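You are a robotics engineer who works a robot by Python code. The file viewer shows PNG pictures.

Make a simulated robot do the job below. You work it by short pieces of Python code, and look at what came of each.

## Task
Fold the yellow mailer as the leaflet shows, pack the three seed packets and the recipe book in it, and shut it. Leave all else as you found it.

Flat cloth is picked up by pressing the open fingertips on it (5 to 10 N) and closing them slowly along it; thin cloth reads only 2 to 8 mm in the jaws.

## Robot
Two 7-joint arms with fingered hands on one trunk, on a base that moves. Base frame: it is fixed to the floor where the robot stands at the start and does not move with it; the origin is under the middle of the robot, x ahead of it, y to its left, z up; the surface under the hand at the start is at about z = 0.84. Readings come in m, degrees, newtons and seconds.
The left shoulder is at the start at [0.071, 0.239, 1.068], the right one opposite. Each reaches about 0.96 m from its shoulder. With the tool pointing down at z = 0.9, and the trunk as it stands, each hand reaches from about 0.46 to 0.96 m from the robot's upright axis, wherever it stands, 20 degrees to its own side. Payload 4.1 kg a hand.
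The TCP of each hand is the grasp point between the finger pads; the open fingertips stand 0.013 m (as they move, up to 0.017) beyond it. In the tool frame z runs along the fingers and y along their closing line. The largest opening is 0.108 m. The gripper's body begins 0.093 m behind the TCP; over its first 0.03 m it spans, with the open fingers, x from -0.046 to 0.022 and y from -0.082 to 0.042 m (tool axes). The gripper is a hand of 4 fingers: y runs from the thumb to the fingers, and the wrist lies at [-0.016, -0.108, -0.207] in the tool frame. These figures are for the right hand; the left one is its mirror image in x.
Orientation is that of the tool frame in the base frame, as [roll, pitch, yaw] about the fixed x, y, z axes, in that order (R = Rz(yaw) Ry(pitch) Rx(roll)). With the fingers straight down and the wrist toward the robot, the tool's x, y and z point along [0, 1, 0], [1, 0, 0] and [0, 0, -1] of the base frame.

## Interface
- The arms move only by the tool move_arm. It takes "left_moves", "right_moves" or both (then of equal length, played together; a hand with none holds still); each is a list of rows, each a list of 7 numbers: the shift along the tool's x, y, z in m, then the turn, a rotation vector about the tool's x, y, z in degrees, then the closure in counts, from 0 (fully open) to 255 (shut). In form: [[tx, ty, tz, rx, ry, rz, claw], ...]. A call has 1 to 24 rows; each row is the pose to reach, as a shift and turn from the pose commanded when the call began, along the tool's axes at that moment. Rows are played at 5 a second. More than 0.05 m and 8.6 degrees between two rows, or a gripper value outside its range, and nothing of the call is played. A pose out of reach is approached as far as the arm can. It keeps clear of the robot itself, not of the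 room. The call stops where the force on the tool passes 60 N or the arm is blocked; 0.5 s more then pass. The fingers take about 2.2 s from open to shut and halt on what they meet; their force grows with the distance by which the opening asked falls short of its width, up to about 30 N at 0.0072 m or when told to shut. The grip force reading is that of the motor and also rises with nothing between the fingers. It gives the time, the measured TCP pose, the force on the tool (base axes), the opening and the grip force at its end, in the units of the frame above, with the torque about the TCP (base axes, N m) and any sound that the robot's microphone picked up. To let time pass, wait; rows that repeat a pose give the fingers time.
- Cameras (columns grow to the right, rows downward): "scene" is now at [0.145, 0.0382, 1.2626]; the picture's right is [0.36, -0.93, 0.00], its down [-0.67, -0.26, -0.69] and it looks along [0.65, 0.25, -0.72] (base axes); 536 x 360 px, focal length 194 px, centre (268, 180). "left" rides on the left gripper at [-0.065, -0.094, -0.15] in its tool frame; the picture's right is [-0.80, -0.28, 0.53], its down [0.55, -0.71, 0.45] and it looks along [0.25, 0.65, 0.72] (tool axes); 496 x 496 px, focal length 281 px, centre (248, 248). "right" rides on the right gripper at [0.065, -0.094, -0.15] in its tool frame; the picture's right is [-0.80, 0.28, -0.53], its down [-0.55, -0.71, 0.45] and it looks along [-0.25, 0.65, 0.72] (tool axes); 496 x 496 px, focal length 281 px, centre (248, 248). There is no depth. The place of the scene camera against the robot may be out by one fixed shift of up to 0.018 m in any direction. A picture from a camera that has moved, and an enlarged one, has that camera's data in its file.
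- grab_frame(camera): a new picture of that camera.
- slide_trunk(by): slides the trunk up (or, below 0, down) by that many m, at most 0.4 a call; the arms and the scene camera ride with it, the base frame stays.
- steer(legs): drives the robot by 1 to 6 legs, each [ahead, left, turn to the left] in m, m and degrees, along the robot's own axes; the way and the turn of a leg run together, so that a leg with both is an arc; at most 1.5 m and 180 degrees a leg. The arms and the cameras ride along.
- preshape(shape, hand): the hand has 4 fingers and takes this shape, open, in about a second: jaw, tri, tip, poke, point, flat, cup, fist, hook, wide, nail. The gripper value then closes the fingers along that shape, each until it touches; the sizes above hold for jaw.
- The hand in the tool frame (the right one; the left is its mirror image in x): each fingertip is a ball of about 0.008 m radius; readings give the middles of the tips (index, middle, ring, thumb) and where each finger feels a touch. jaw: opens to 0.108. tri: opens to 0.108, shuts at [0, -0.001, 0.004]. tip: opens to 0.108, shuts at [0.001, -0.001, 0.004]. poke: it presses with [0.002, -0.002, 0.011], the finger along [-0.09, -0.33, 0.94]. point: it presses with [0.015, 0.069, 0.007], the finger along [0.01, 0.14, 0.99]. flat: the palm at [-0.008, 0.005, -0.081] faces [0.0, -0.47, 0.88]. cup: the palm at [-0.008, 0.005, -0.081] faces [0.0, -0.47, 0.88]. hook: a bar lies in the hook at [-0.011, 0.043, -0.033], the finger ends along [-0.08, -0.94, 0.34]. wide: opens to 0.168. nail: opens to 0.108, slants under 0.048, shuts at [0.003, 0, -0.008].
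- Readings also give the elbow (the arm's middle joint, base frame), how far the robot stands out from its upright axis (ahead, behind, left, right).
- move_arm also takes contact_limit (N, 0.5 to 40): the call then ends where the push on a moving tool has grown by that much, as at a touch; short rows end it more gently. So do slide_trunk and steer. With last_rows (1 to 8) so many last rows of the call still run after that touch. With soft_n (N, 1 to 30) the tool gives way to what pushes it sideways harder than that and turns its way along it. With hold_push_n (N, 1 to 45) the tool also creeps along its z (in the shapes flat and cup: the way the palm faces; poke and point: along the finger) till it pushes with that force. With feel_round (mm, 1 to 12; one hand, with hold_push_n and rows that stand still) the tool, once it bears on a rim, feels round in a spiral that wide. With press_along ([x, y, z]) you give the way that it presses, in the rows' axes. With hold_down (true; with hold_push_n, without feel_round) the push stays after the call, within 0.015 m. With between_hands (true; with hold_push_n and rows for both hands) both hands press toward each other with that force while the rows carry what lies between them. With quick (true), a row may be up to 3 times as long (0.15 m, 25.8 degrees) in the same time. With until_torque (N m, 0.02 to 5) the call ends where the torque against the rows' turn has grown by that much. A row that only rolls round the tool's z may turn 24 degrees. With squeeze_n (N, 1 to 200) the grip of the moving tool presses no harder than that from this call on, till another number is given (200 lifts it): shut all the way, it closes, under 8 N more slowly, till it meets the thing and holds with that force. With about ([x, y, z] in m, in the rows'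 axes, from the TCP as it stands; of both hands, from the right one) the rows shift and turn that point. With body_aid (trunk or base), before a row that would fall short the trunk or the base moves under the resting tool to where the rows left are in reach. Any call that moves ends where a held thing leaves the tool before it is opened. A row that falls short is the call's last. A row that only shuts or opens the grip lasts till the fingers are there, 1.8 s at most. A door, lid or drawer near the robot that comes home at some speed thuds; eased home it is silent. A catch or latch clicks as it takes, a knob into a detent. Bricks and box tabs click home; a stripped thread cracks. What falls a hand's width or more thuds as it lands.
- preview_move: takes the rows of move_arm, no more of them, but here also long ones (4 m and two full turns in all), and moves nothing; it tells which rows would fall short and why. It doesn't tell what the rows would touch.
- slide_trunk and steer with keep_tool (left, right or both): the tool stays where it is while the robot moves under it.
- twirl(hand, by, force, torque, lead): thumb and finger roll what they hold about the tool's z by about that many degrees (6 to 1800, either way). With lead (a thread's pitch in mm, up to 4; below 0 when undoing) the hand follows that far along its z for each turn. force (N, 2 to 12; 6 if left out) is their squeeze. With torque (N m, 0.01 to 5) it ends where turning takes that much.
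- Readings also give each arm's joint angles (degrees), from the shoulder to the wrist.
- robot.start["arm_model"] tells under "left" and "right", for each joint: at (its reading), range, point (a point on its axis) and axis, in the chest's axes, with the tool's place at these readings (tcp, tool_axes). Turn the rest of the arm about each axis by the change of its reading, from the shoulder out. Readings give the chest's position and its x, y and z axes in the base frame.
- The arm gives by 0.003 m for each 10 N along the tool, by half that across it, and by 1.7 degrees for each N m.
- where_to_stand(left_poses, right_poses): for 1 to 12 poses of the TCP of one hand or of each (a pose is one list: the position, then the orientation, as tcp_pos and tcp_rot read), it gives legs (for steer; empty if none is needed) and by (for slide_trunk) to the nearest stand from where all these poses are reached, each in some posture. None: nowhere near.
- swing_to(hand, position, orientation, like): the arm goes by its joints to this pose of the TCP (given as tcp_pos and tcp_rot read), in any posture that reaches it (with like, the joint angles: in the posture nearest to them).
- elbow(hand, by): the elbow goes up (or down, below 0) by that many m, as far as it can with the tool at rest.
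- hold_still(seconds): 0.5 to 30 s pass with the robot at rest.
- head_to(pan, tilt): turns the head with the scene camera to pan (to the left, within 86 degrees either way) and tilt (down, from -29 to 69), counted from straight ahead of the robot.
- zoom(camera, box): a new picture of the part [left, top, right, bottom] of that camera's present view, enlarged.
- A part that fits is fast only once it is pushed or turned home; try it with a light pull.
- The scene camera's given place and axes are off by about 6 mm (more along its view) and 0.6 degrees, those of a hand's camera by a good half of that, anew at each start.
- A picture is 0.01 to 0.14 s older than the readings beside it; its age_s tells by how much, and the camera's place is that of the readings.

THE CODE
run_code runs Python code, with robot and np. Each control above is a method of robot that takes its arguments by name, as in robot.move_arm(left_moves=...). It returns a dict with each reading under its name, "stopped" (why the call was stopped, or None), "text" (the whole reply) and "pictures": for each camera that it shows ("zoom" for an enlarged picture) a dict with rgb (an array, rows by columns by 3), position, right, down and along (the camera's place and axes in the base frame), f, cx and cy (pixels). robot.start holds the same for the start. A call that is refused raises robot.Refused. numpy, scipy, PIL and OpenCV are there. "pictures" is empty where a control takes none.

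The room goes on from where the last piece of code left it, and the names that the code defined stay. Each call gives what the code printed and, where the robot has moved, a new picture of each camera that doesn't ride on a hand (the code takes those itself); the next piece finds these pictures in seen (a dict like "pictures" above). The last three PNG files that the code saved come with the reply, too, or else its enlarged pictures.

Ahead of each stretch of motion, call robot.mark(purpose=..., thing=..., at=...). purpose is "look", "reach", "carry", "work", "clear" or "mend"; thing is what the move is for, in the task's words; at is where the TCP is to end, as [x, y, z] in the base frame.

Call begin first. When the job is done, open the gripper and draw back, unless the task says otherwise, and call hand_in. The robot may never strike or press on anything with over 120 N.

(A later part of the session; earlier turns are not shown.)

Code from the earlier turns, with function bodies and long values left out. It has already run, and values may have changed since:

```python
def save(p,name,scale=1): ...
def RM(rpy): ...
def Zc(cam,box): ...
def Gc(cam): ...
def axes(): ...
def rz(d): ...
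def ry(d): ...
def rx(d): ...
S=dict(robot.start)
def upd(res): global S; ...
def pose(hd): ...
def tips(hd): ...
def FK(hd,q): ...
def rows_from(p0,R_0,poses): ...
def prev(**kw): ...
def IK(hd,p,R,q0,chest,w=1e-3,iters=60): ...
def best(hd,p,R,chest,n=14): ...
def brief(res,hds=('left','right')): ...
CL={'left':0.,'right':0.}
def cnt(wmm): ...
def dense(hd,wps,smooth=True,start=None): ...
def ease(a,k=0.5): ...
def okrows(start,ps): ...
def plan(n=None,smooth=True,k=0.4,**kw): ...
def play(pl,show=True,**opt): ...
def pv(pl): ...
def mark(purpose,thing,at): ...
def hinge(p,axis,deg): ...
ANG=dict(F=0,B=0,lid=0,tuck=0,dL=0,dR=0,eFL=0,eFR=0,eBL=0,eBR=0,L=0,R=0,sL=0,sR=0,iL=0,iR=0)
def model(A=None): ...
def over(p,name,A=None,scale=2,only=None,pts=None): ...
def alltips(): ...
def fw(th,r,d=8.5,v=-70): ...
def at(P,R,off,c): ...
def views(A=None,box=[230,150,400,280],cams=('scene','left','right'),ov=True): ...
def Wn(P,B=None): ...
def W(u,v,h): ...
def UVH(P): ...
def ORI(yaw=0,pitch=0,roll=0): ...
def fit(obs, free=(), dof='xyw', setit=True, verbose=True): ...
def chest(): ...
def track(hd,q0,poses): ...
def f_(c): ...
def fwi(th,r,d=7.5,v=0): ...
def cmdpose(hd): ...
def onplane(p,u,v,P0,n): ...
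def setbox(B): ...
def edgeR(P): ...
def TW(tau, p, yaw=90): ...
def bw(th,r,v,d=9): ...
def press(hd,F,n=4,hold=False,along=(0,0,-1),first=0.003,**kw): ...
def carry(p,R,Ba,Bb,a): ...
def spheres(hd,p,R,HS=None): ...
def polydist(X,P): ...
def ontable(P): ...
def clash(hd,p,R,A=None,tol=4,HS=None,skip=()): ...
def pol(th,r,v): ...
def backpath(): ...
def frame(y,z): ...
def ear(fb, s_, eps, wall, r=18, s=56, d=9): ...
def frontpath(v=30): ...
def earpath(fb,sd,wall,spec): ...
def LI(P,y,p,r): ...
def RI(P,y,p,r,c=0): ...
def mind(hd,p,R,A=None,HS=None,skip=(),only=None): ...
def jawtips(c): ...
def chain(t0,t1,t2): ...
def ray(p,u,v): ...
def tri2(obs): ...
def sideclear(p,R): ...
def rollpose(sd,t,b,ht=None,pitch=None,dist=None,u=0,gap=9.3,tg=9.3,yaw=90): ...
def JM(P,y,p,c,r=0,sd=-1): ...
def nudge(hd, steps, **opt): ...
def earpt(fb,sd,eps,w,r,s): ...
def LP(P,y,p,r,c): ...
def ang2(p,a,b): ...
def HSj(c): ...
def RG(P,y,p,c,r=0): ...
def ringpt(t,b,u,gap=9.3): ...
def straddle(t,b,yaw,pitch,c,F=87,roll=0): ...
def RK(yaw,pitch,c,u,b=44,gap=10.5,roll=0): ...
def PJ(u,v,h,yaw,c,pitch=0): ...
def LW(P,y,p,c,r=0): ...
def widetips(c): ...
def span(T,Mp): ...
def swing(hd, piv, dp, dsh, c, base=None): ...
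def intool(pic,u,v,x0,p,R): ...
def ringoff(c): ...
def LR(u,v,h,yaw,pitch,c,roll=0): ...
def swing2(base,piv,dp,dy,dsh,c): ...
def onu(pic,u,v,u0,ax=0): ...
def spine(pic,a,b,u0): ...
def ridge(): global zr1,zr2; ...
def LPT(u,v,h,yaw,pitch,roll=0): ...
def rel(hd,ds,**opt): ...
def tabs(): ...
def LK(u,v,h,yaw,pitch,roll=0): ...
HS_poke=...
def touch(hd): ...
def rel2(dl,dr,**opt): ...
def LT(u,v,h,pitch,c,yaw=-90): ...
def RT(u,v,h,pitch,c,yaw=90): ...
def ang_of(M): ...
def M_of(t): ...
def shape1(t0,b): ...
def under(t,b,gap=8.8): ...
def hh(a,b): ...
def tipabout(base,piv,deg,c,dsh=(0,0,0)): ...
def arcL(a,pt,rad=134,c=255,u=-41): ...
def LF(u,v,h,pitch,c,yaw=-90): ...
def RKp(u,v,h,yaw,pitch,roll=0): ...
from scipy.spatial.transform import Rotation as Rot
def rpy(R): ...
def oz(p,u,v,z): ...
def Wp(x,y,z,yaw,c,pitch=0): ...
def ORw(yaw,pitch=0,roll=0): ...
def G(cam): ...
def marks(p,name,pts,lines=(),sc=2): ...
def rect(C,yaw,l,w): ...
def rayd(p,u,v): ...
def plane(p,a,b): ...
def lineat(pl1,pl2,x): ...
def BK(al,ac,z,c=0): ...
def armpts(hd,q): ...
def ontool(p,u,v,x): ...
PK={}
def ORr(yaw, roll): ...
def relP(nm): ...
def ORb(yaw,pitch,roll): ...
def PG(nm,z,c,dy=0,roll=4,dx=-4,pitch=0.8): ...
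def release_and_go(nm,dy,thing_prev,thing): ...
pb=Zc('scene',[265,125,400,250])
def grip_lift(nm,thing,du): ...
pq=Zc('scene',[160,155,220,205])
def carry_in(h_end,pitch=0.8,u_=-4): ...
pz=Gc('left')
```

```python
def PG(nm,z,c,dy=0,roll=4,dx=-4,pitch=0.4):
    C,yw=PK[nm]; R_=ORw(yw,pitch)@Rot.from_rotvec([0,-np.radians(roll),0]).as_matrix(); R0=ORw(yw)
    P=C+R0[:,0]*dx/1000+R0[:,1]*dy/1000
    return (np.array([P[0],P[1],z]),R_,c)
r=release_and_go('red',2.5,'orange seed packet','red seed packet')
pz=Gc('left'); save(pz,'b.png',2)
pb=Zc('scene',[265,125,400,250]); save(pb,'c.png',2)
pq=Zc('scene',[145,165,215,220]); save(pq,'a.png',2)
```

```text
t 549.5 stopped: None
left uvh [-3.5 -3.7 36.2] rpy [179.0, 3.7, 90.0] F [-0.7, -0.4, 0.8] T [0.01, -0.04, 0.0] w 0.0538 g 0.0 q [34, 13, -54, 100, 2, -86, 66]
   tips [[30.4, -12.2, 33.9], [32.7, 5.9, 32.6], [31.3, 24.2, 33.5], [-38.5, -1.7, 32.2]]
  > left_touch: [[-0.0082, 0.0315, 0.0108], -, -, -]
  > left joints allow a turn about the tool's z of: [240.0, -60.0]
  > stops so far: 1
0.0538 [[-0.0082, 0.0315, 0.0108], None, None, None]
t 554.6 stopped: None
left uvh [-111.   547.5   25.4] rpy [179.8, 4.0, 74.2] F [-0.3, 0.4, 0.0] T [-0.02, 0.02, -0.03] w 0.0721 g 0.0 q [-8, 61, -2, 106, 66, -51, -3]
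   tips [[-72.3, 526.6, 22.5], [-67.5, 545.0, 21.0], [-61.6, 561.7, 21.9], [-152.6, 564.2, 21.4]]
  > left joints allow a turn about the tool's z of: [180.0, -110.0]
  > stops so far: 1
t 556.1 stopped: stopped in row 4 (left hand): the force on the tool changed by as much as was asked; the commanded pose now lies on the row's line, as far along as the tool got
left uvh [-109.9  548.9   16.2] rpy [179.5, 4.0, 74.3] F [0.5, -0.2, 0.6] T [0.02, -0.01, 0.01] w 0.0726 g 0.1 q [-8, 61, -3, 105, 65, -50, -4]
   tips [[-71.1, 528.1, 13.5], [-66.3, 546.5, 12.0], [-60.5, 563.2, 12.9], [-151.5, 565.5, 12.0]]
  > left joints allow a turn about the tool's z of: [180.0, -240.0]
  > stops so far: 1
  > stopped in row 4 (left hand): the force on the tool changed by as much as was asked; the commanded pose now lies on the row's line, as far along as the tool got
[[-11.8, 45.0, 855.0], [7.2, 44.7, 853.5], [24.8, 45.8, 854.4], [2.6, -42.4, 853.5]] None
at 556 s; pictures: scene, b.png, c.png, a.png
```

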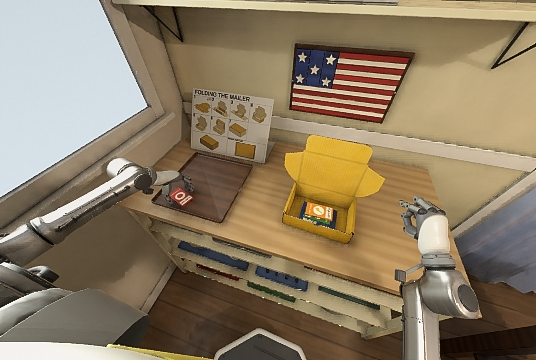

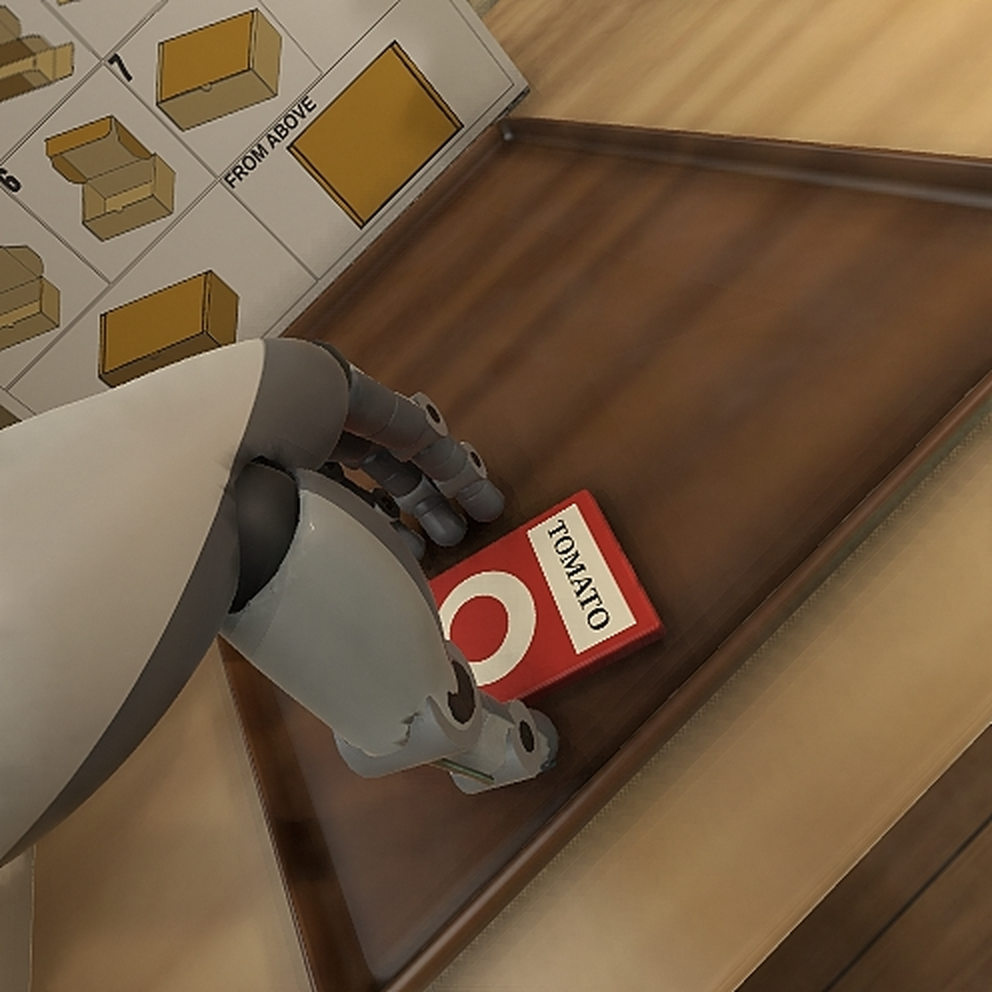

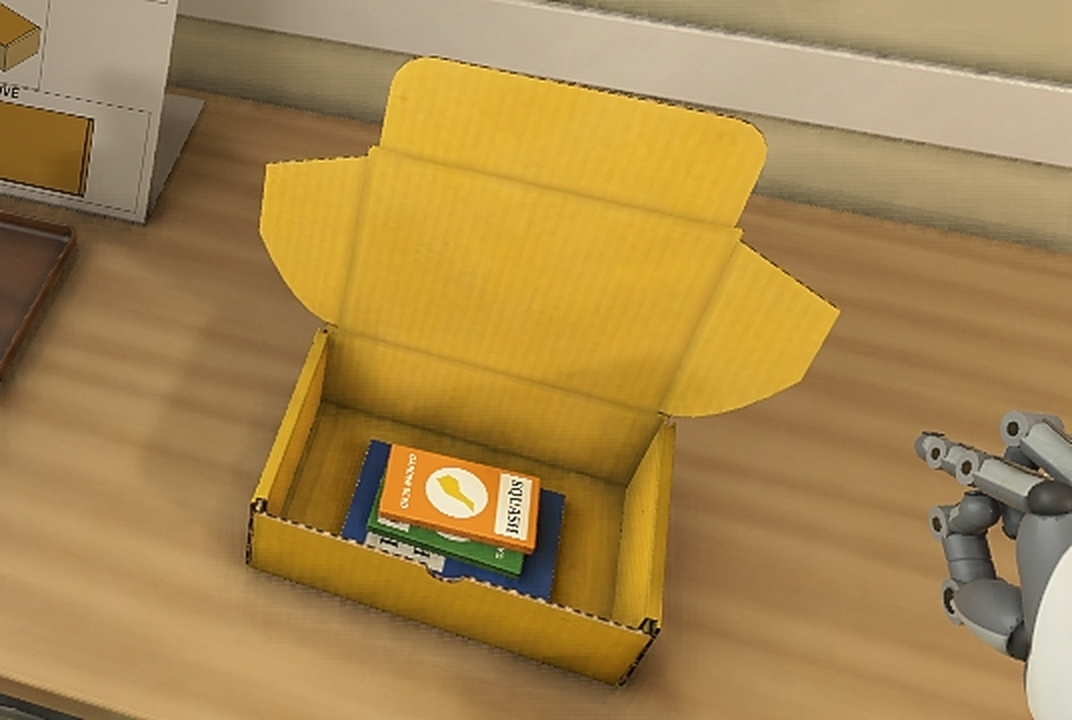

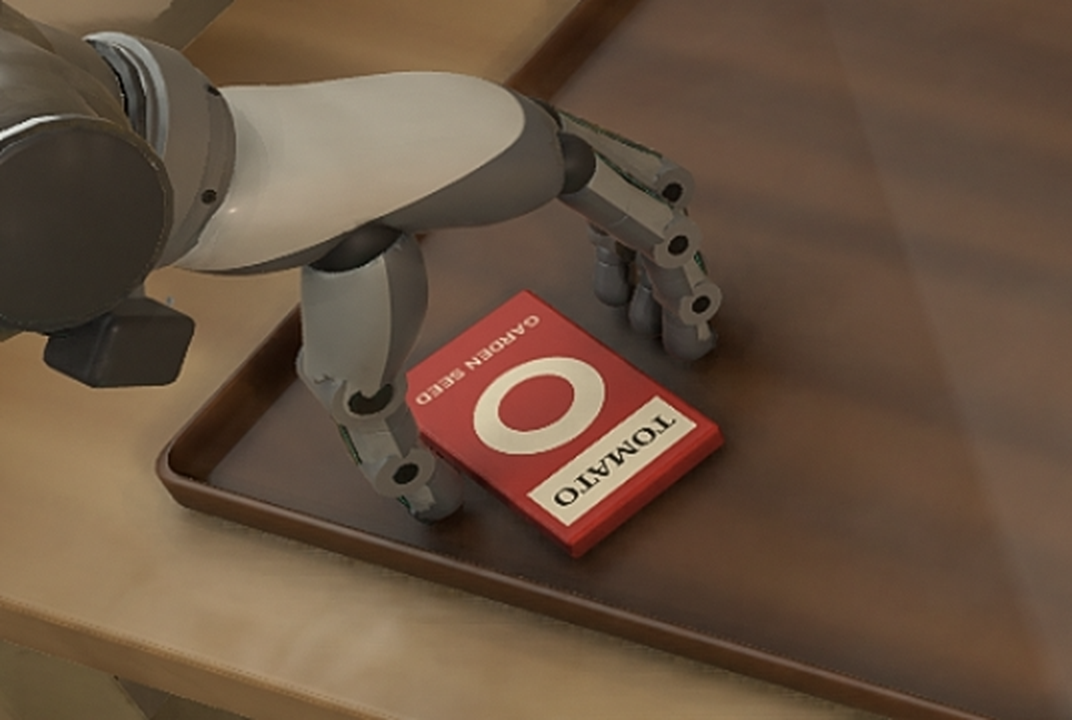

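```python
mark('reach','red seed packet (grip)',pose('left')[0])
r=rel('left',[(-0.7,0.2,-0.6,107),(-1.4,0.4,-1.2,130),(-1.4,0.4,-1.5,160)],squeeze_n=5)
print(relP('red'),r.get('left_touch'))
if 0.04<r['left_width']<0.066:
    mark('carry','red seed packet',W(0,-5,42))
    r=rel('left',[(0,0,4),(0,0,10),(1,-1,20),(3,-6,33)])
    print(r['stopped'],r['left_width'],r.get('left_touch'))
pz=Gc('left'); save(pz,'b.png',2)
pq=Zc('scene',[145,165,215,220]); save(pq,'a.png',2)
```

```text
t 557.6 stopped: None
left uvh [-109.7  547.7   16. ] rpy [179.3, 4.0, 74.7] F [0.5, 0.8, 2.3] T [0.03, -0.08, -0.01] w 0.0554 g 5.2 q [-8, 60, -3, 106, 65, -50, -4]
   tips [[-79.7, 529.2, 13.7], [-72.3, 547.8, 11.0], [-68.4, 565.0, 14.8], [-143.8, 559.7, 12.3]]
  > left_touch: [[-0.0095, 0.0284, 0.0043], [0.0143, 0.0346, 0.0121], [0.028, 0.0289, 0.0018], [0.0036, -0.0291, 0.0034]]
  > left joints allow a turn about the tool's z of: [180.0, -240.0]
  > stops so far: 1
[[-13.1, 36.4, 855.2], [6.8, 38.6, 852.5], [24.4, 37.7, 856.3], [-0.9, -33.4, 853.8]] [[-0.0095, 0.0284, 0.0043], [0.0143, 0.0346, 0.0121], [0.028, 0.0289, 0.0018], [0.0036, -0.0291, 0.0034]]
t 559.6 stopped: None
left uvh [-108.6  540.3   46.7] rpy [179.5, 4.0, 74.6] F [-0.2, 0.2, -0.3] T [0.03, 0.02, -0.01] w 0.0544 g 5.1 q [-8, 63, -1, 109, 65, -52, 0]
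   tips [[-78.4, 523.2, 43.6], [-71.2, 540.3, 41.6], [-68.6, 558.2, 45.6], [-142.5, 552.3, 43.1]]
  > left_touch: [[-0.0078, 0.0289, 0.005], [0.0098, 0.0289, 0.0053], [0.0284, 0.0298, 0.0039], [0.0028, -0.0293, 0.0042]]
  > left joints allow a turn about the tool's z of: [180.0, -100.0]
  > stops so far: 1
None 0.0544 [[-0.0078, 0.0289, 0.005], [0.0098, 0.0289, 0.0053], [0.0284, 0.0298, 0.0039], [0.0028, -0.0293, 0.0042]]
at 560 s; pictures: scene, b.png, a.png
```

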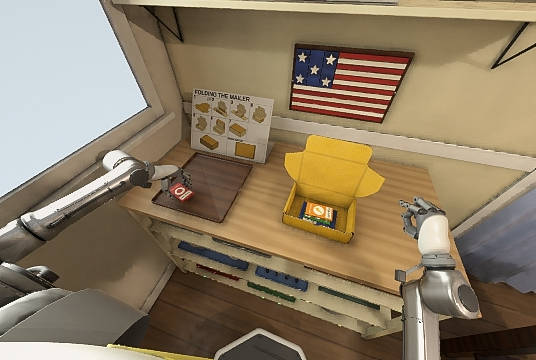

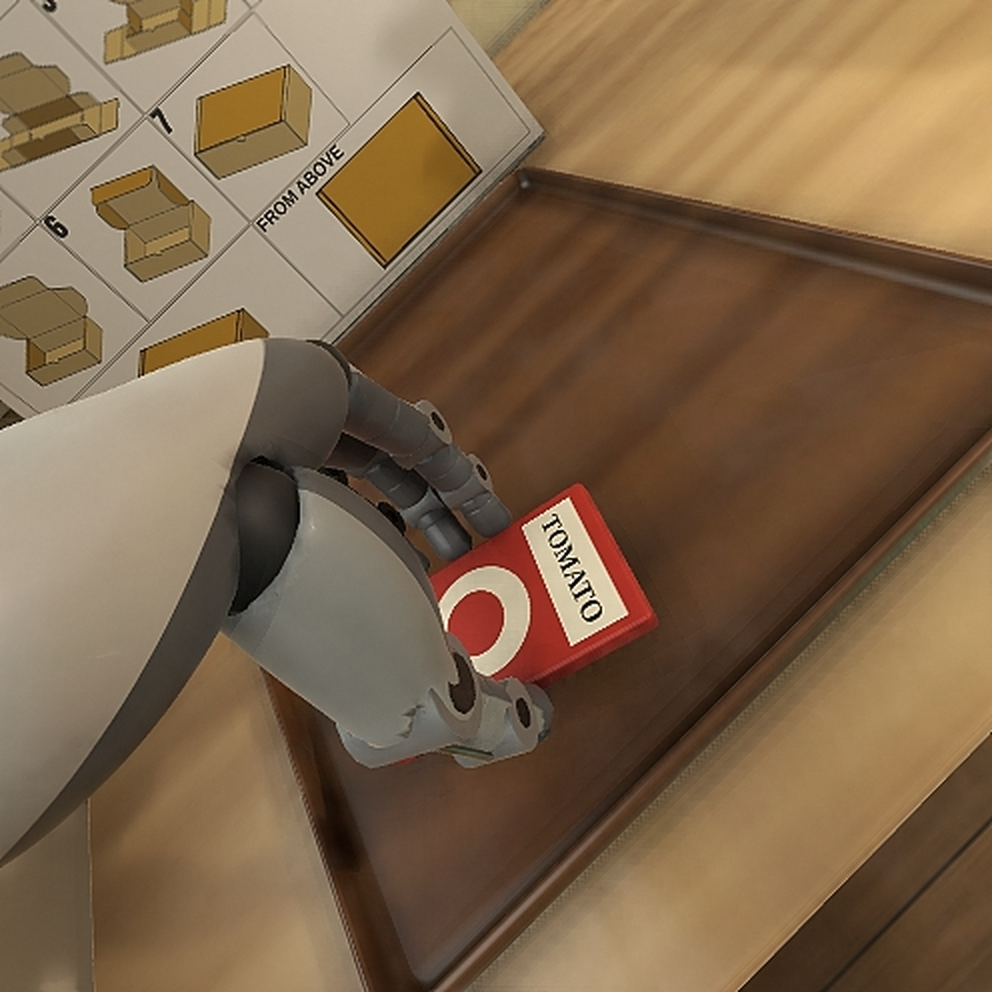

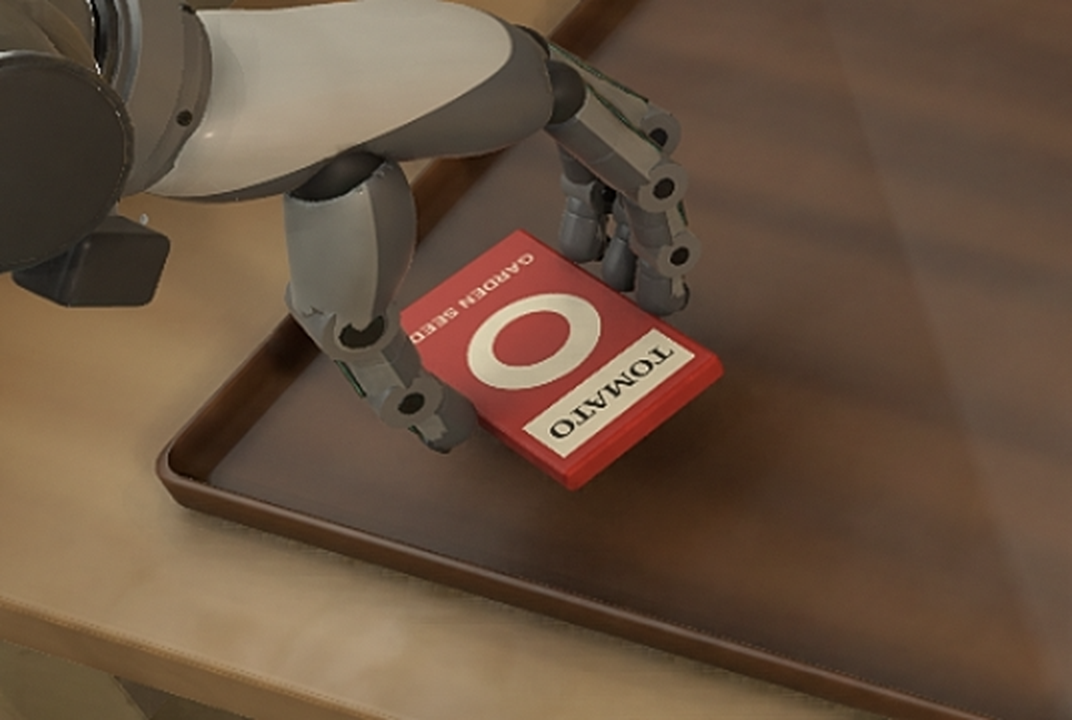

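```python
cL=CL['left']; pL,RL=pose('left'); u0,v0,h0=UVH(pL)
wp=[(W(-85,440,80),ORb(-11,0.4,4),cL),(W(-30,250,114),ORb(-4,0.4,4),cL),(W(-5,115,116),ORb(0,0.4,4),cL),(W(-2,22,105),ORb(0,0.4,4),cL),(W(-2,-4,76),ORb(0,0.4,4),cL),(W(-2,-4,49),ORb(0,0.4,4),cL)]
r=play(plan(left=wp,n=20))
if not r['stopped']:
    r=rel('left',[(0,0,-3),(0,0,-6),(0,0,-9)],contact_limit=2)
print(r['left_width'],r['left_grasp_force'],r.get('left_touch'))
pz=Gc('left'); save(pz,'b.png',2)
```

```text
t 564.1 stopped: None
left uvh [-3.2 -6.7 51.7] rpy [179.2, 4.1, 89.7] F [-0.1, -0.1, -1.0] T [-0.02, -0.03, 0.0] w 0.0487 g 4.9 q [34, 13, -52, 101, 3, -88, 65]
   tips [[26.4, -15.4, 48.7], [30.8, 3.0, 47.5], [28.7, 21.3, 49.4], [-32.6, -5.2, 48.0]]
  > left joints allow a turn about the tool's z of: [240.0, -60.0]
  > stops so far: 1
t 564.9 stopped: stopped in row 1 (left hand): the held thing left the tool; the commanded pose is now the measured one
left uvh [-3.4 -6.3 51.7] rpy [179.3, 4.0, 89.8] F [0.0, -0.1, 0.6] T [0.01, -0.04, 0.04] w 0.037 g 4.6 q [34, 12, -52, 101, 3, -88, 65]
   tips [[20.3, -14.6, 48.6], [26.1, 3.7, 47.8], [23.8, 21.4, 49.1], [-25.0, -5.1, 48.7]]
  > left_touch: [-, [0.0139, 0.0267, 0.012], -, -]
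  > left joints allow a turn about the tool's z of: [240.0, -60.0]
  > stops so far: 1
  > stopped in row 1 (left hand): the held thing left the tool; the commanded pose is now the measured one
0.037 4.6 [None, [0.0139, 0.0267, 0.012], None, None]
at 565 s; pictures: scene, b.png
```

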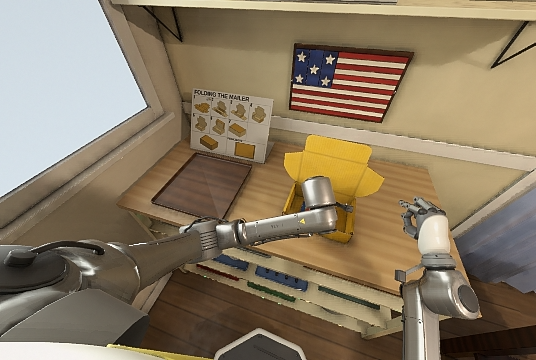

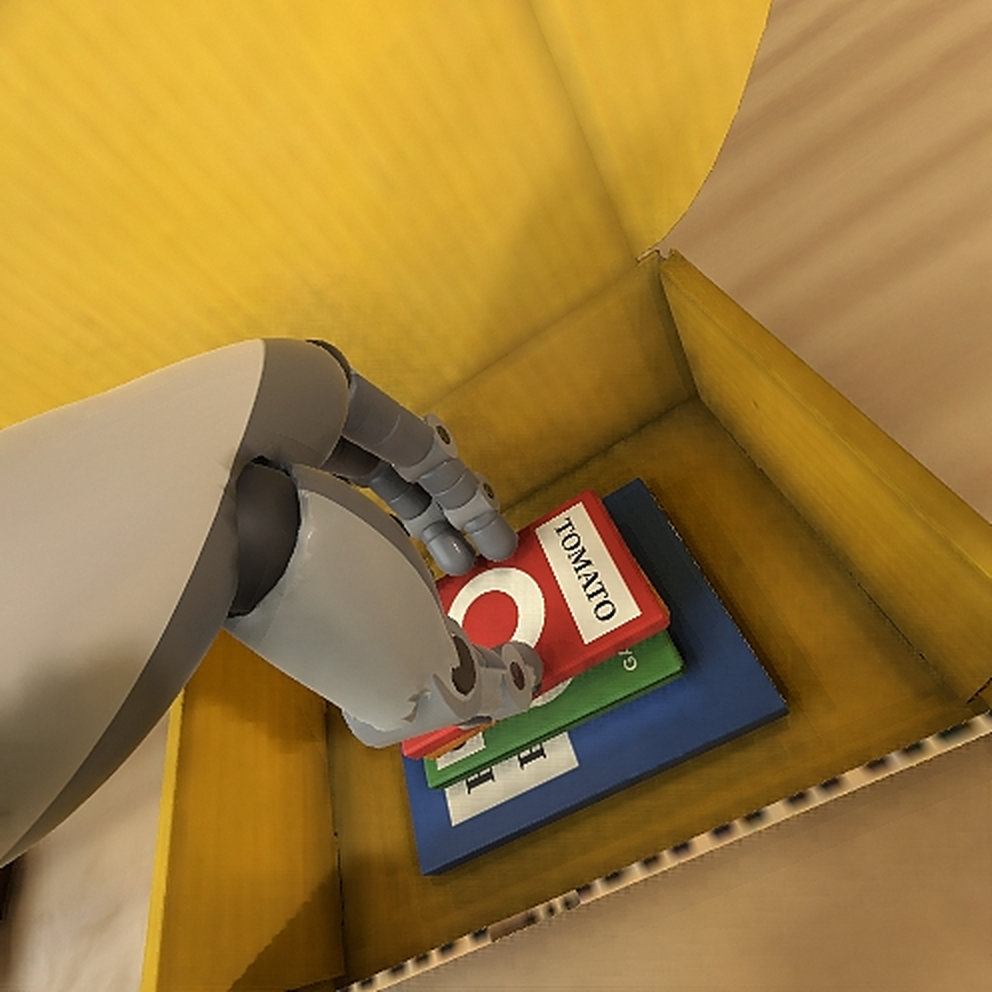

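```python
Mm=model(ANG)
print(np.round(Mm['tuck'][0]*(1 if abs(Mm['tuck'][0]).max()>5 else 1000),1), np.round(Mm['lid'][0],1), np.round(Mm['lid'][1],1), np.round(Mm['tuck'][3],1))
def lidgeo(th=0.0,B=None):
    B=ANG['B'] if B is None else B
    a0=np.radians(B-90); hinge=np.array([78-73*np.sin(a0),73*np.cos(a0)])
    a1=np.radians(B-90+th); cre=hinge+152.5*np.array([-np.sin(a1),np.cos(a1)])
    return hinge,cre,B-90+th
FC=np.array([0.008,0.004])*1000; TC=np.array([-0.009,0.003])*1000   # finger and thumb ball centres (tool y,z), jaw shut
def groove(psi):
    # edge point (tool y,z) when the board lies at psi from the tool's -z toward the thumb
    s_,c_=np.sin(np.radians(psi)),np.cos(np.radians(psi))
    d=np.array([-s_,-c_]); n=np.array([c_,-s_])
    best=None
    for off in np.linspace(-14,14,281):
        lim=1e9
        for C in (FC,TC):
            dn=max(abs(C@n-off)-1.2,0)
            if dn<8: lim=min(lim,C@d-np.sqrt(64-dn*dn))
        lo,hi=sorted((FC@n,TC@n))
        # keep the board between the balls
        if off>FC@n-9.2+0.01 and psi>20: continue
        if psi<-20 and off<TC@n+9.2-0.01: continue
        if -20<=psi<=20 and not lo<off<hi: continue
        if lim<1e8:
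            sc=(-abs(off-(FC@n-9.2)) if psi>20 else (-abs(off-(TC@n+9.2)) if psi<-20 else lim))
            if best is None or sc>best[0]: best=(sc,off*n+lim*d)
    return best[1]
for psi in (-35,-20,0,20,30,45,60,70): print(psi,np.round(groove(psi),1))
def TK(phi,pitch,th=0,lift=0,v_=-5):
    hinge,cre,la=lidgeo(th); pa=la+phi
    E=cre+(67.5+lift)*np.array([-np.sin(np.radians(pa)),np.cos(np.radians(pa))])
    g=groove(pa-pitch); R_=ORI(0,pitch)
    return (W(E[0],v_,E[1])-R_@np.array([0,g[0],g[1]])/1000,R_,255)
ch=np.array(S['chest position']); q=np.array(S['left_joint angles'],float)
for phi,pt in ((0,28),(30,32),(60,38),(90,42),(112,45)):
    P_,R_,_=TK(phi,pt); o=IK('left',P_,R_,q,ch); print(phi,np.round(UVH(P_),1),np.round(o[0]),np.round(o[1],4),np.round(o[2],2))
```

```text
[  92.4 -103.5  226.5] [  82.7 -109.    73.9] [  92.4 -109.   226. ] [ 96.7 -87.  293.4]
-35 [-0.3  6.6]
-20 [-0.5  6.7]
0 [-0.7  6.8]
20 [-0.9  6.5]
30 [-1.2  6.6]
45 [-1.9  7.1]
60 [-2.9  8.4]
70 [-3.6  9.6]
0 [ 93.8  -5.  298.4] [ 54.  15. -49. 104.  -6. -92.  63.] 0.0001 [0.41 0.54 1.09]
30 [ 59.4  -5.  291.6] [ 50.  16. -53. 110. -12. -94.  65.] 0.0001 [0.39 0.55 1.07]
60 [ 32.8  -5.  268.1] [ 45.  16. -58. 112. -23. -92.  68.] 0.0001 [0.37 0.56 1.04]
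90 [ 21.6  -5.  235.9] [ 40.  17. -61. 111. -32. -87.  72.] 0.0 [0.34 0.57 1.02]
112 [ 24.2  -5.  212.1] [ 37.  17. -63. 107. -38. -82.  76.] 0.0 [0.33 0.58 1.01]
at 565 s; pictures: none, as the robot has not moved
```

```python
def lidgeo(th=0.0,B=None):
    B=ANG['B'] if B is None else B
    a0=np.radians(B-90); hinge=np.array([78-73*np.sin(a0),1+73*np.cos(a0)])
    a1=np.radians(B-90+th); cre=hinge+152.5*np.array([-np.sin(a1),np.cos(a1)])
    return hinge,cre,B-90+th
pL,RL=pose('left')
wp=[(pL+[0,0,0.025],RL,160),(W(0,-6,160),ORb(0,8,2),200),(W(25,-5,285),ORb(0,22,0),245),(W(62,-5,325),ORb(0,27,0),255),TK(0,28,lift=16)]
pl=plan(left=wp,n=15)
print([(np.round(UVH(p_)).tolist(),round(mind('left',p_,R_,ANG,HSj(c_))[0])) for p_,R_,c_ in pl['left']])
mark('reach','tuck flap of the mailer',wp[-1][0])
r=play(pl)
views(ANG,[255,105,400,255],cams=('scene','left','right'),ov=True)
```

```text
[([-3.0, -6.0, 66.0], 43), ([-3.0, -6.0, 83.0], 46), ([-3.0, -6.0, 103.0], 48), ([-2.0, -6.0, 125.0], 51), ([-1.0, -6.0, 149.0], 54), ([1.0, -6.0, 174.0], 56), ([4.0, -6.0, 201.0], 58), ([9.0, -5.0, 229.0], 58), ([15.0, -5.0, 255.0], 57), ([22.0, -5.0, 278.0], 56), ([32.0, -5.0, 299.0], 49), ([48.0, -5.0, 319.0], 41), ([64.0, -5.0, 325.0], 34), ([80.0, -5.0, 322.0], 24), ([95.0, -5.0, 315.0], 11)]
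t 569.1 stopped: None
left uvh [ 97.6  -2.9 315. ] rpy [152.4, 0.1, 90.0] F [0.3, 0.5, 0.5] T [-0.01, 0.02, -0.01] w 0.0001 g 5.1 q [56, 15, -47, 105, -4, -94, 62]
   tips [[103.1, -10.3, 313.4], [103.0, 6.6, 313.1], [101.8, 23.9, 315.3], [92.9, -3.9, 308.6]]
  > left joints allow a turn about the tool's z of: [260.0, -60.0]
  > stops so far: 1
at 569 s; pictures: scene, a.png, b.png, c.png
```

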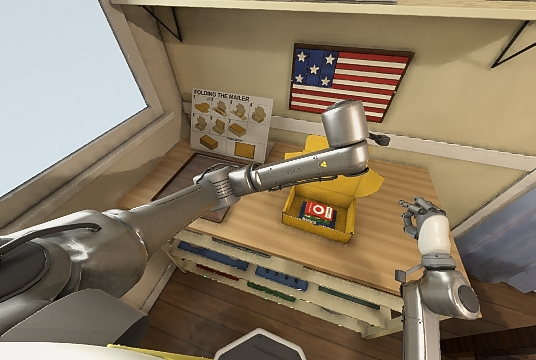

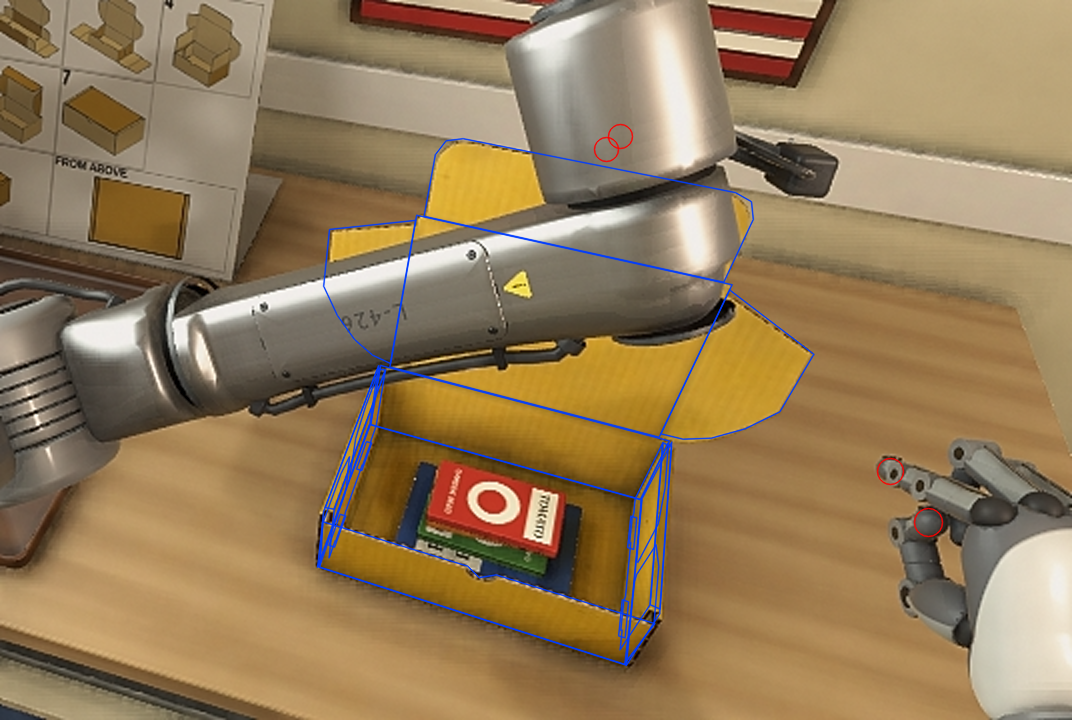

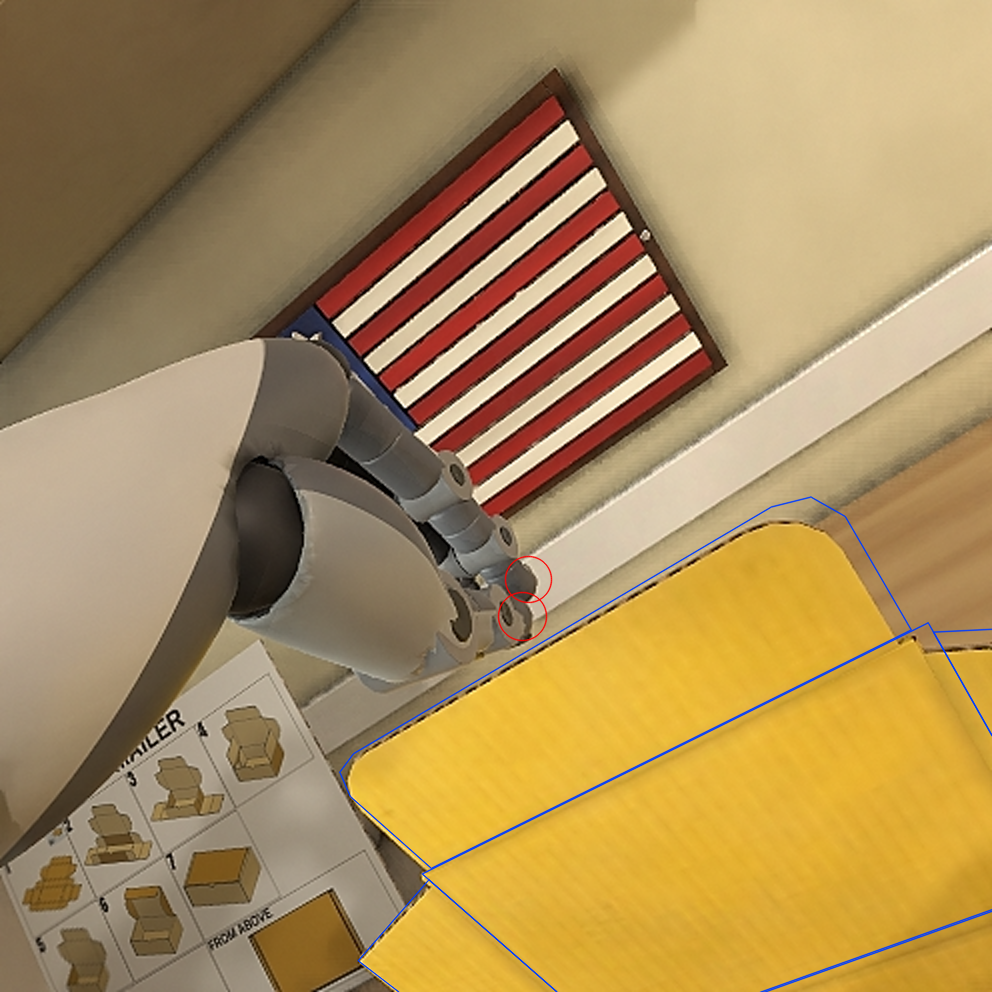

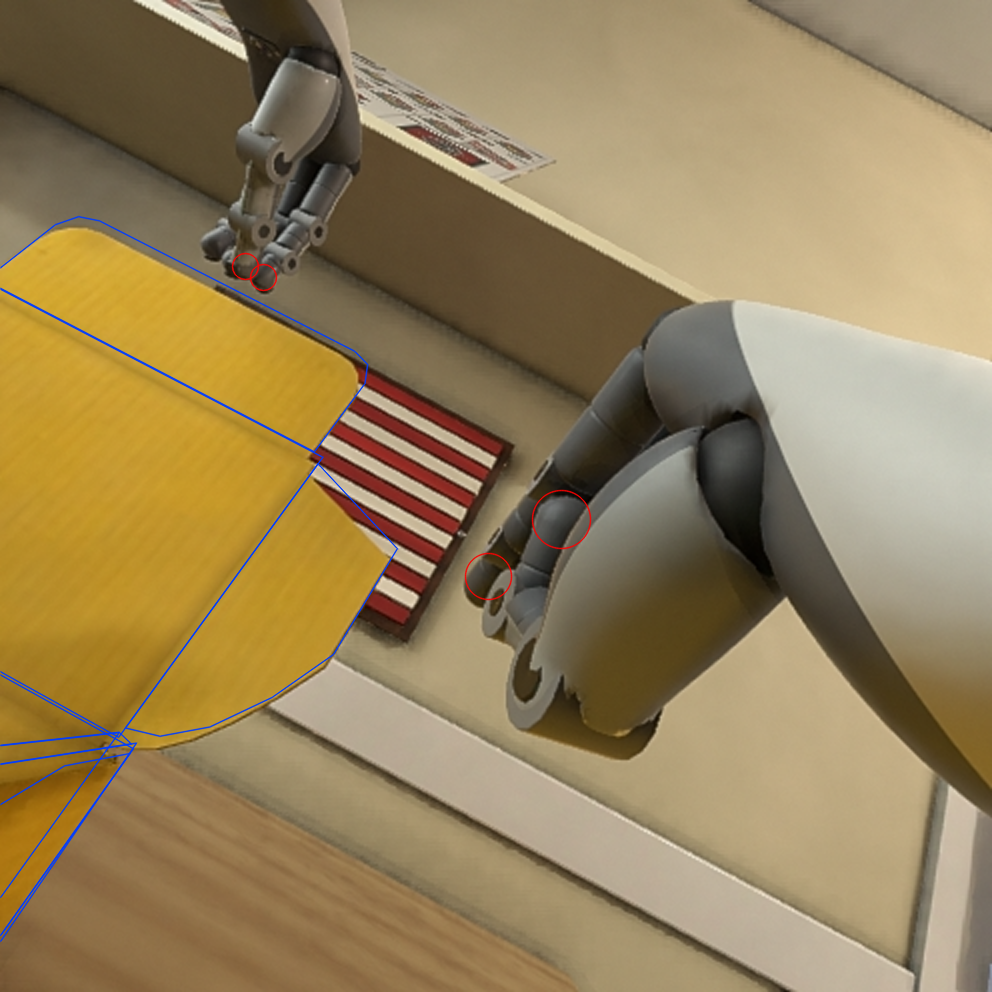

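```python
pl_=Gc('left'); pr_=Gc('right'); ps_=Zc('scene',[255,105,400,255])
def lineuv(plA,plB,v_):
    y=W(0,v_,0)[1]
    A=np.array([[plA[0][0],plA[0][2]],[plB[0][0],plB[0][2]]]); bb=np.array([plA[1]-plA[0][1]*y,plB[1]-plB[0][1]*y]); x,z=np.linalg.solve(A,bb); return np.round(UVH(np.array([x,y,z])),1)
eL=plane(pl_,(380,743),(750,529)); eR=plane(pr_,(130,243),(330,346)); eS=plane(ps_,(470,142),(530,154))
print('edge L/R',lineuv(eL,eR,0),'S/R',lineuv(eS,eR,60))
cL_=plane(pl_,(430,876),(912,640)); cR_=plane(pr_,(10,302),(305,456))
print('crease',lineuv(cL_,cR_,0))
print(UVH(tri2([(pl_,916,637),(pr_,310,458)])), UVH(tri2([(ps_,728,287),(pr_,310,458)])))
```

```text
edge L/R [ 98.   -0.1 290. ] S/R [ 98.8  59.9 290.6]
crease [ 92.7  -0.1 222.2]
[  92.5097 -103.6031  222.5032] [  91.4258 -105.5261  223.0057]
at 569 s; pictures: 826_zoom.png
```

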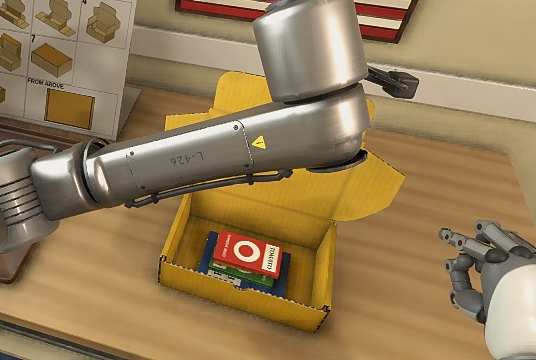

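```python
CRE=np.array([93.5,223.0]); LA=-4.5
def TP(phi,pitch,c=255,d=52.5,yaw=0,v_=-5,cre=None):
    cre=CRE if cre is None else cre
    pa=np.radians(LA+phi); E=cre+d*np.array([-np.sin(pa),np.cos(pa)]); R_=ORI(yaw,pitch)
    return (W(E[0],v_,E[1])-R_@np.array([0,-0.0005,0.003]),R_,c)
ch=np.array(S['chest position']); q=np.array(S['left_joint angles'],float)
for phi,pt in ((0,17),(20,42),(45,55),(75,68),(108,83)):
    P_,R_,_=TP(phi,pt); o=IK('left',P_,R_,q,ch); q=o[0]; Pq,Aq=armpts('left',q)
    print(phi,np.round(UVH(P_),1),np.round(q),np.round(o[1],4),'elbow',np.round(UVH(Pq[3])),'wrist',np.round(UVH(Pq[5])),'A',np.round(Aq[5],2),'cam',np.round(UVH(P_+R_@np.array([-0.065,-0.094,-0.15]))))
pl=plan(left=[TP(0,17),TP(20,42),TP(45,55),TP(75,68),TP(108,83)],n=20); pv(pl)
print(hh(spheres('left',*TP(108,83)[:2],HSj(255)),spheres('right',*pose('right'),HS_poke)))
```

```text
0 [ 97.2  -5.  278.4] [ 55.  13. -45. 100.   5. -96.  60.] 0.0001 elbow [-196.  262.  259.] wrist [-67.   9. 443.] A [-0.51 -0.5  -0.7 ] cam [-37. -70. 394.]
20 [ 77.8  -5.  276.2] [ 47.  17. -57. 105. -24. -84.  71.] 0.0001 elbow [-232.  300.  215.] wrist [-141.   10.  356.] A [-0.18 -0.33 -0.93] cam [-92. -70. 325.]
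45 [ 57.2  -5.  265.1] [ 43.  19. -63. 104. -43. -79.  80.] 0.0 elbow [-256.  317.  192.] wrist [-175.   10.  294.] A [ 0.03 -0.17 -0.98] cam [-120.  -70.  274.]
75 [ 41.4  -5.  242.1] [ 39.  20. -68.  97. -62. -76.  93.] 0.0 elbow [-276.  329.  176.] wrist [-192.   10.  218.] A [ 0.26  0.06 -0.97] cam [-133.  -70.  211.]
108 [ 39.5  -5.  211.6] [ 38.  19. -71.  82. -82. -79. 112.] 0.0001 elbow [-283.  323.  169.] wrist [-180.   10.  128.] A [ 0.46  0.37 -0.81] cam [-121.  -70.  137.]
rows 20
every row is in reach
left fingertips at the last pose, as now bent (base frame): [[0.656, 0.252, 1.056], [0.656, 0.27, 1.056], [0.653, 0.287, 1.057], [0.654, 0.259, 1.047]]
(102, 'cam', 'cam')
at 569 s; pictures: scene
```

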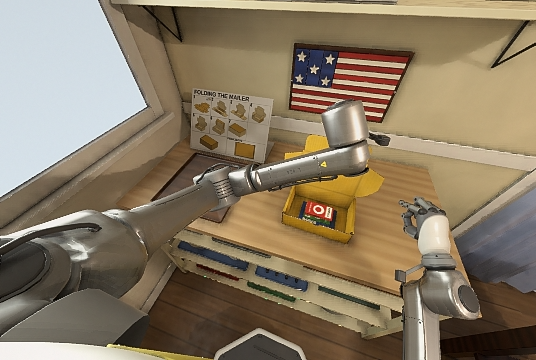

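```python
wp=[TP(0,22,225,d=80),TP(0,18,205,d=70),TP(0,17,205,d=52.5)]
mark('reach','tuck flap of the mailer',wp[-1][0])
r=play(plan(left=wp,n=7))
r=rel('left',[(0,0,0,230),(0,0,0,255)],squeeze_n=15)
print(r.get('left_touch'), touch('left'))
pr_=Zc('right',[60,60,220,220]); save(pr_,'a.png',2)
pl_=Gc('left'); save(pl_,'b.png',2)
```

```text
t 571.1 stopped: None
left uvh [ 96.7  -3.7 277.8] rpy [162.7, 0.0, 90.0] F [0.3, 0.1, -0.8] T [0.02, -0.02, 0.0] w 0.0195 g 0.0 q [55, 13, -44, 101, 4, -97, 59]
   tips [[115.7, -11.9, 279.3], [114.9, 5.6, 279.4], [114.3, 24.0, 282.3], [78.9, -3.3, 268.8]]
  > left joints allow a turn about the tool's z of: [240.0, -60.0]
  > stops so far: 1
t 573.7 stopped: None
left uvh [ 96.   -2.6 278.6] rpy [162.8, 0.1, 89.9] F [-0.5, 0.1, -0.6] T [0.04, 0.06, -0.09] w 0.0 g 15.1 q [55, 13, -44, 101, 4, -97, 59]
   tips [[102.4, -11.5, 275.7], [103.7, 6.8, 277.6], [104.4, 26.0, 279.9], [89.6, -3.1, 273.0]]
  > left_mean force: [-0.3, 0.13, -0.06]
  > left_touch: [[-0.009, 0.0024, 0.002], [0.0097, 0.0014, 0.0016], [0.0281, 0.0029, -0.001], [-0.0004, -0.0028, 0.0053]]
  > right_mean force: [-0.1, 0.08, -0.06]
  > left joints allow a turn about the tool's z of: [240.0, -60.0]
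  > stops so far: 1
[[-0.009, 0.0024, 0.002], [0.0097, 0.0014, 0.0016], [0.0281, 0.0029, -0.001], [-0.0004, -0.0028, 0.0053]] [[98.9, -11.6, 277.4], [97.9, 7.1, 277.5], [98.6, 25.5, 280.4], [94.9, -3.0, 272.7]]
at 574 s; pictures: scene, a.png, b.png
```

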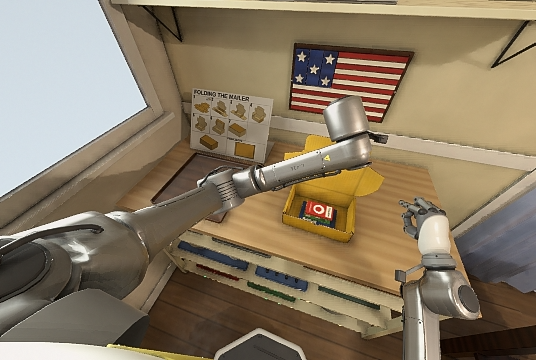

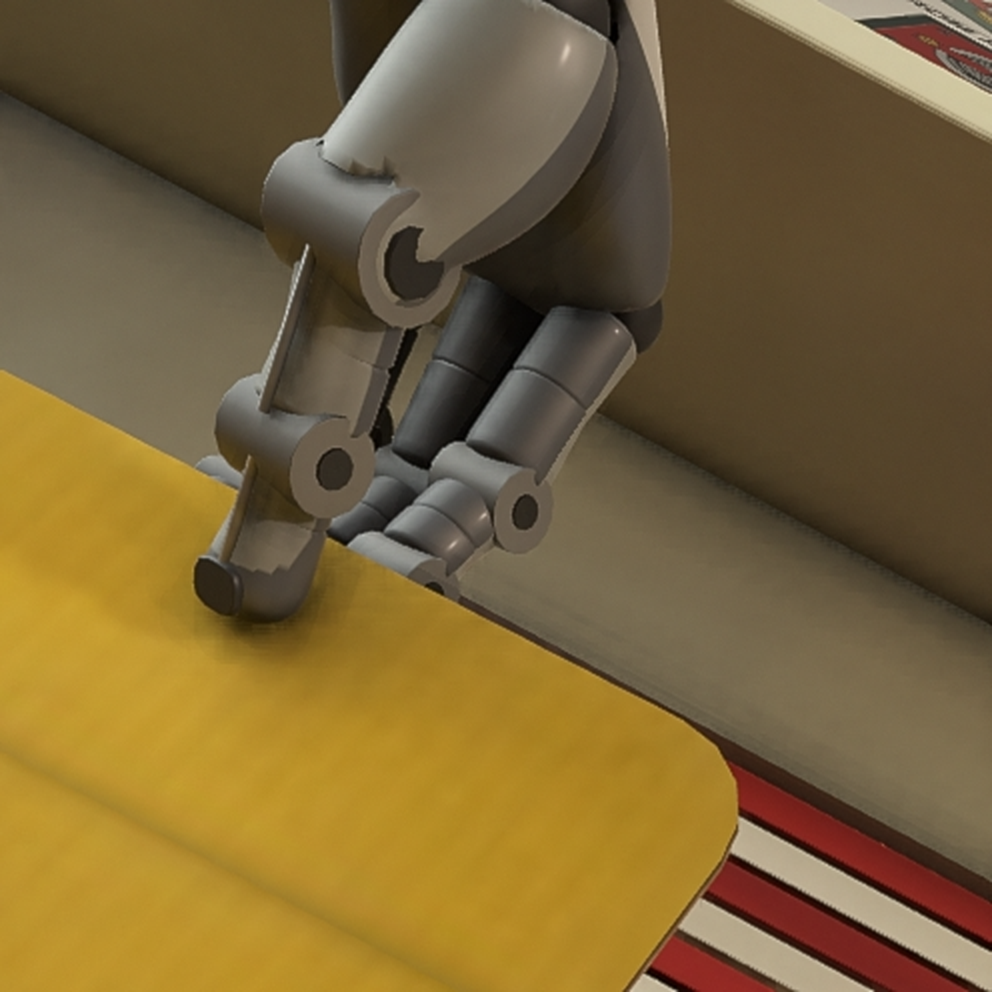

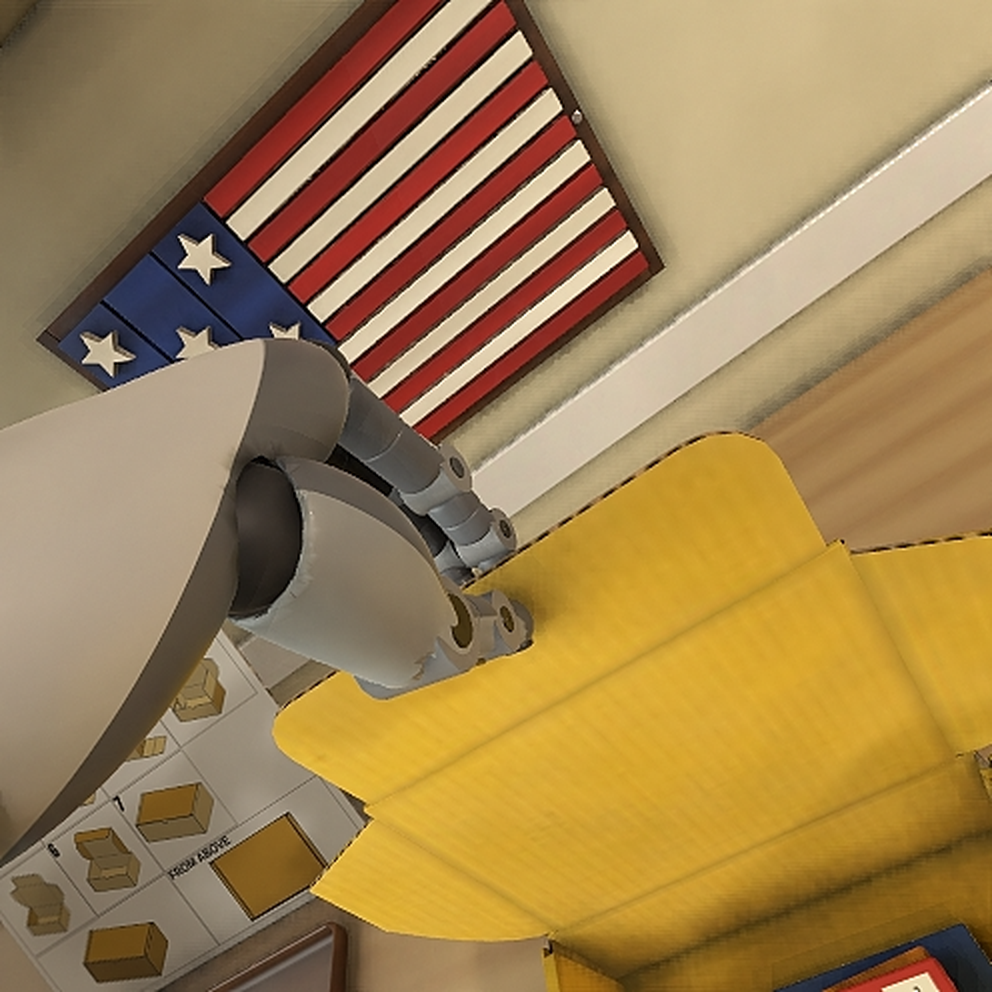

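```python
wp=[TP(6,30,v_=-3),TP(22,43,v_=-3),TP(46,55,v_=-3),TP(76,68,v_=-3),TP(108,83,v_=-3)]
pl=plan(left=wp,n=20)
mark('work','tuck flap of the mailer (fold it in)',wp[-1][0])
r=play(pl,contact_limit=10)
print(touch('left'))
A2=dict(ANG); A2['tuck']=108
views(A2,[255,105,400,275],cams=('scene','left','right'),ov=True)
```

```text
t 577.1 stopped: stopped in row 12 (left hand): the force on the tool changed by as much as was asked; the commanded pose now lies on the row's line, as far along as the tool got
left uvh [ 54.8  -6.  270.8] rpy [125.7, -0.6, 89.7] F [0.2, 0.3, 2.5] T [0.0, 0.17, -0.1] w 0.0012 g 14.8 q [43, 19, -62, 106, -42, -80, 78]
   tips [[62.8, -14.1, 275.8], [62.8, 4.0, 275.1], [60.7, 20.7, 277.9], [53.2, -7.3, 264.2]]
  > left_touch: [[-0.0086, 0.0066, -0.0018], [0.0095, 0.0036, 0.0015], [0.0273, 0.0048, -0.0019], [-0.0005, -0.0015, 0.0059]]
  > left joints allow a turn about the tool's z of: [150.0, -70.0]
  > stops so far: 1
  > stopped in row 12 (left hand): the force on the tool changed by as much as was asked; the commanded pose now lies on the row's line, as far along as the tool got
[[57.2, -14.7, 277.1], [58.2, 3.5, 272.9], [56.2, 21.3, 276.1], [58.7, -6.5, 266.1]]
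at 577 s; pictures: scene, a.png, b.png, c.png
```

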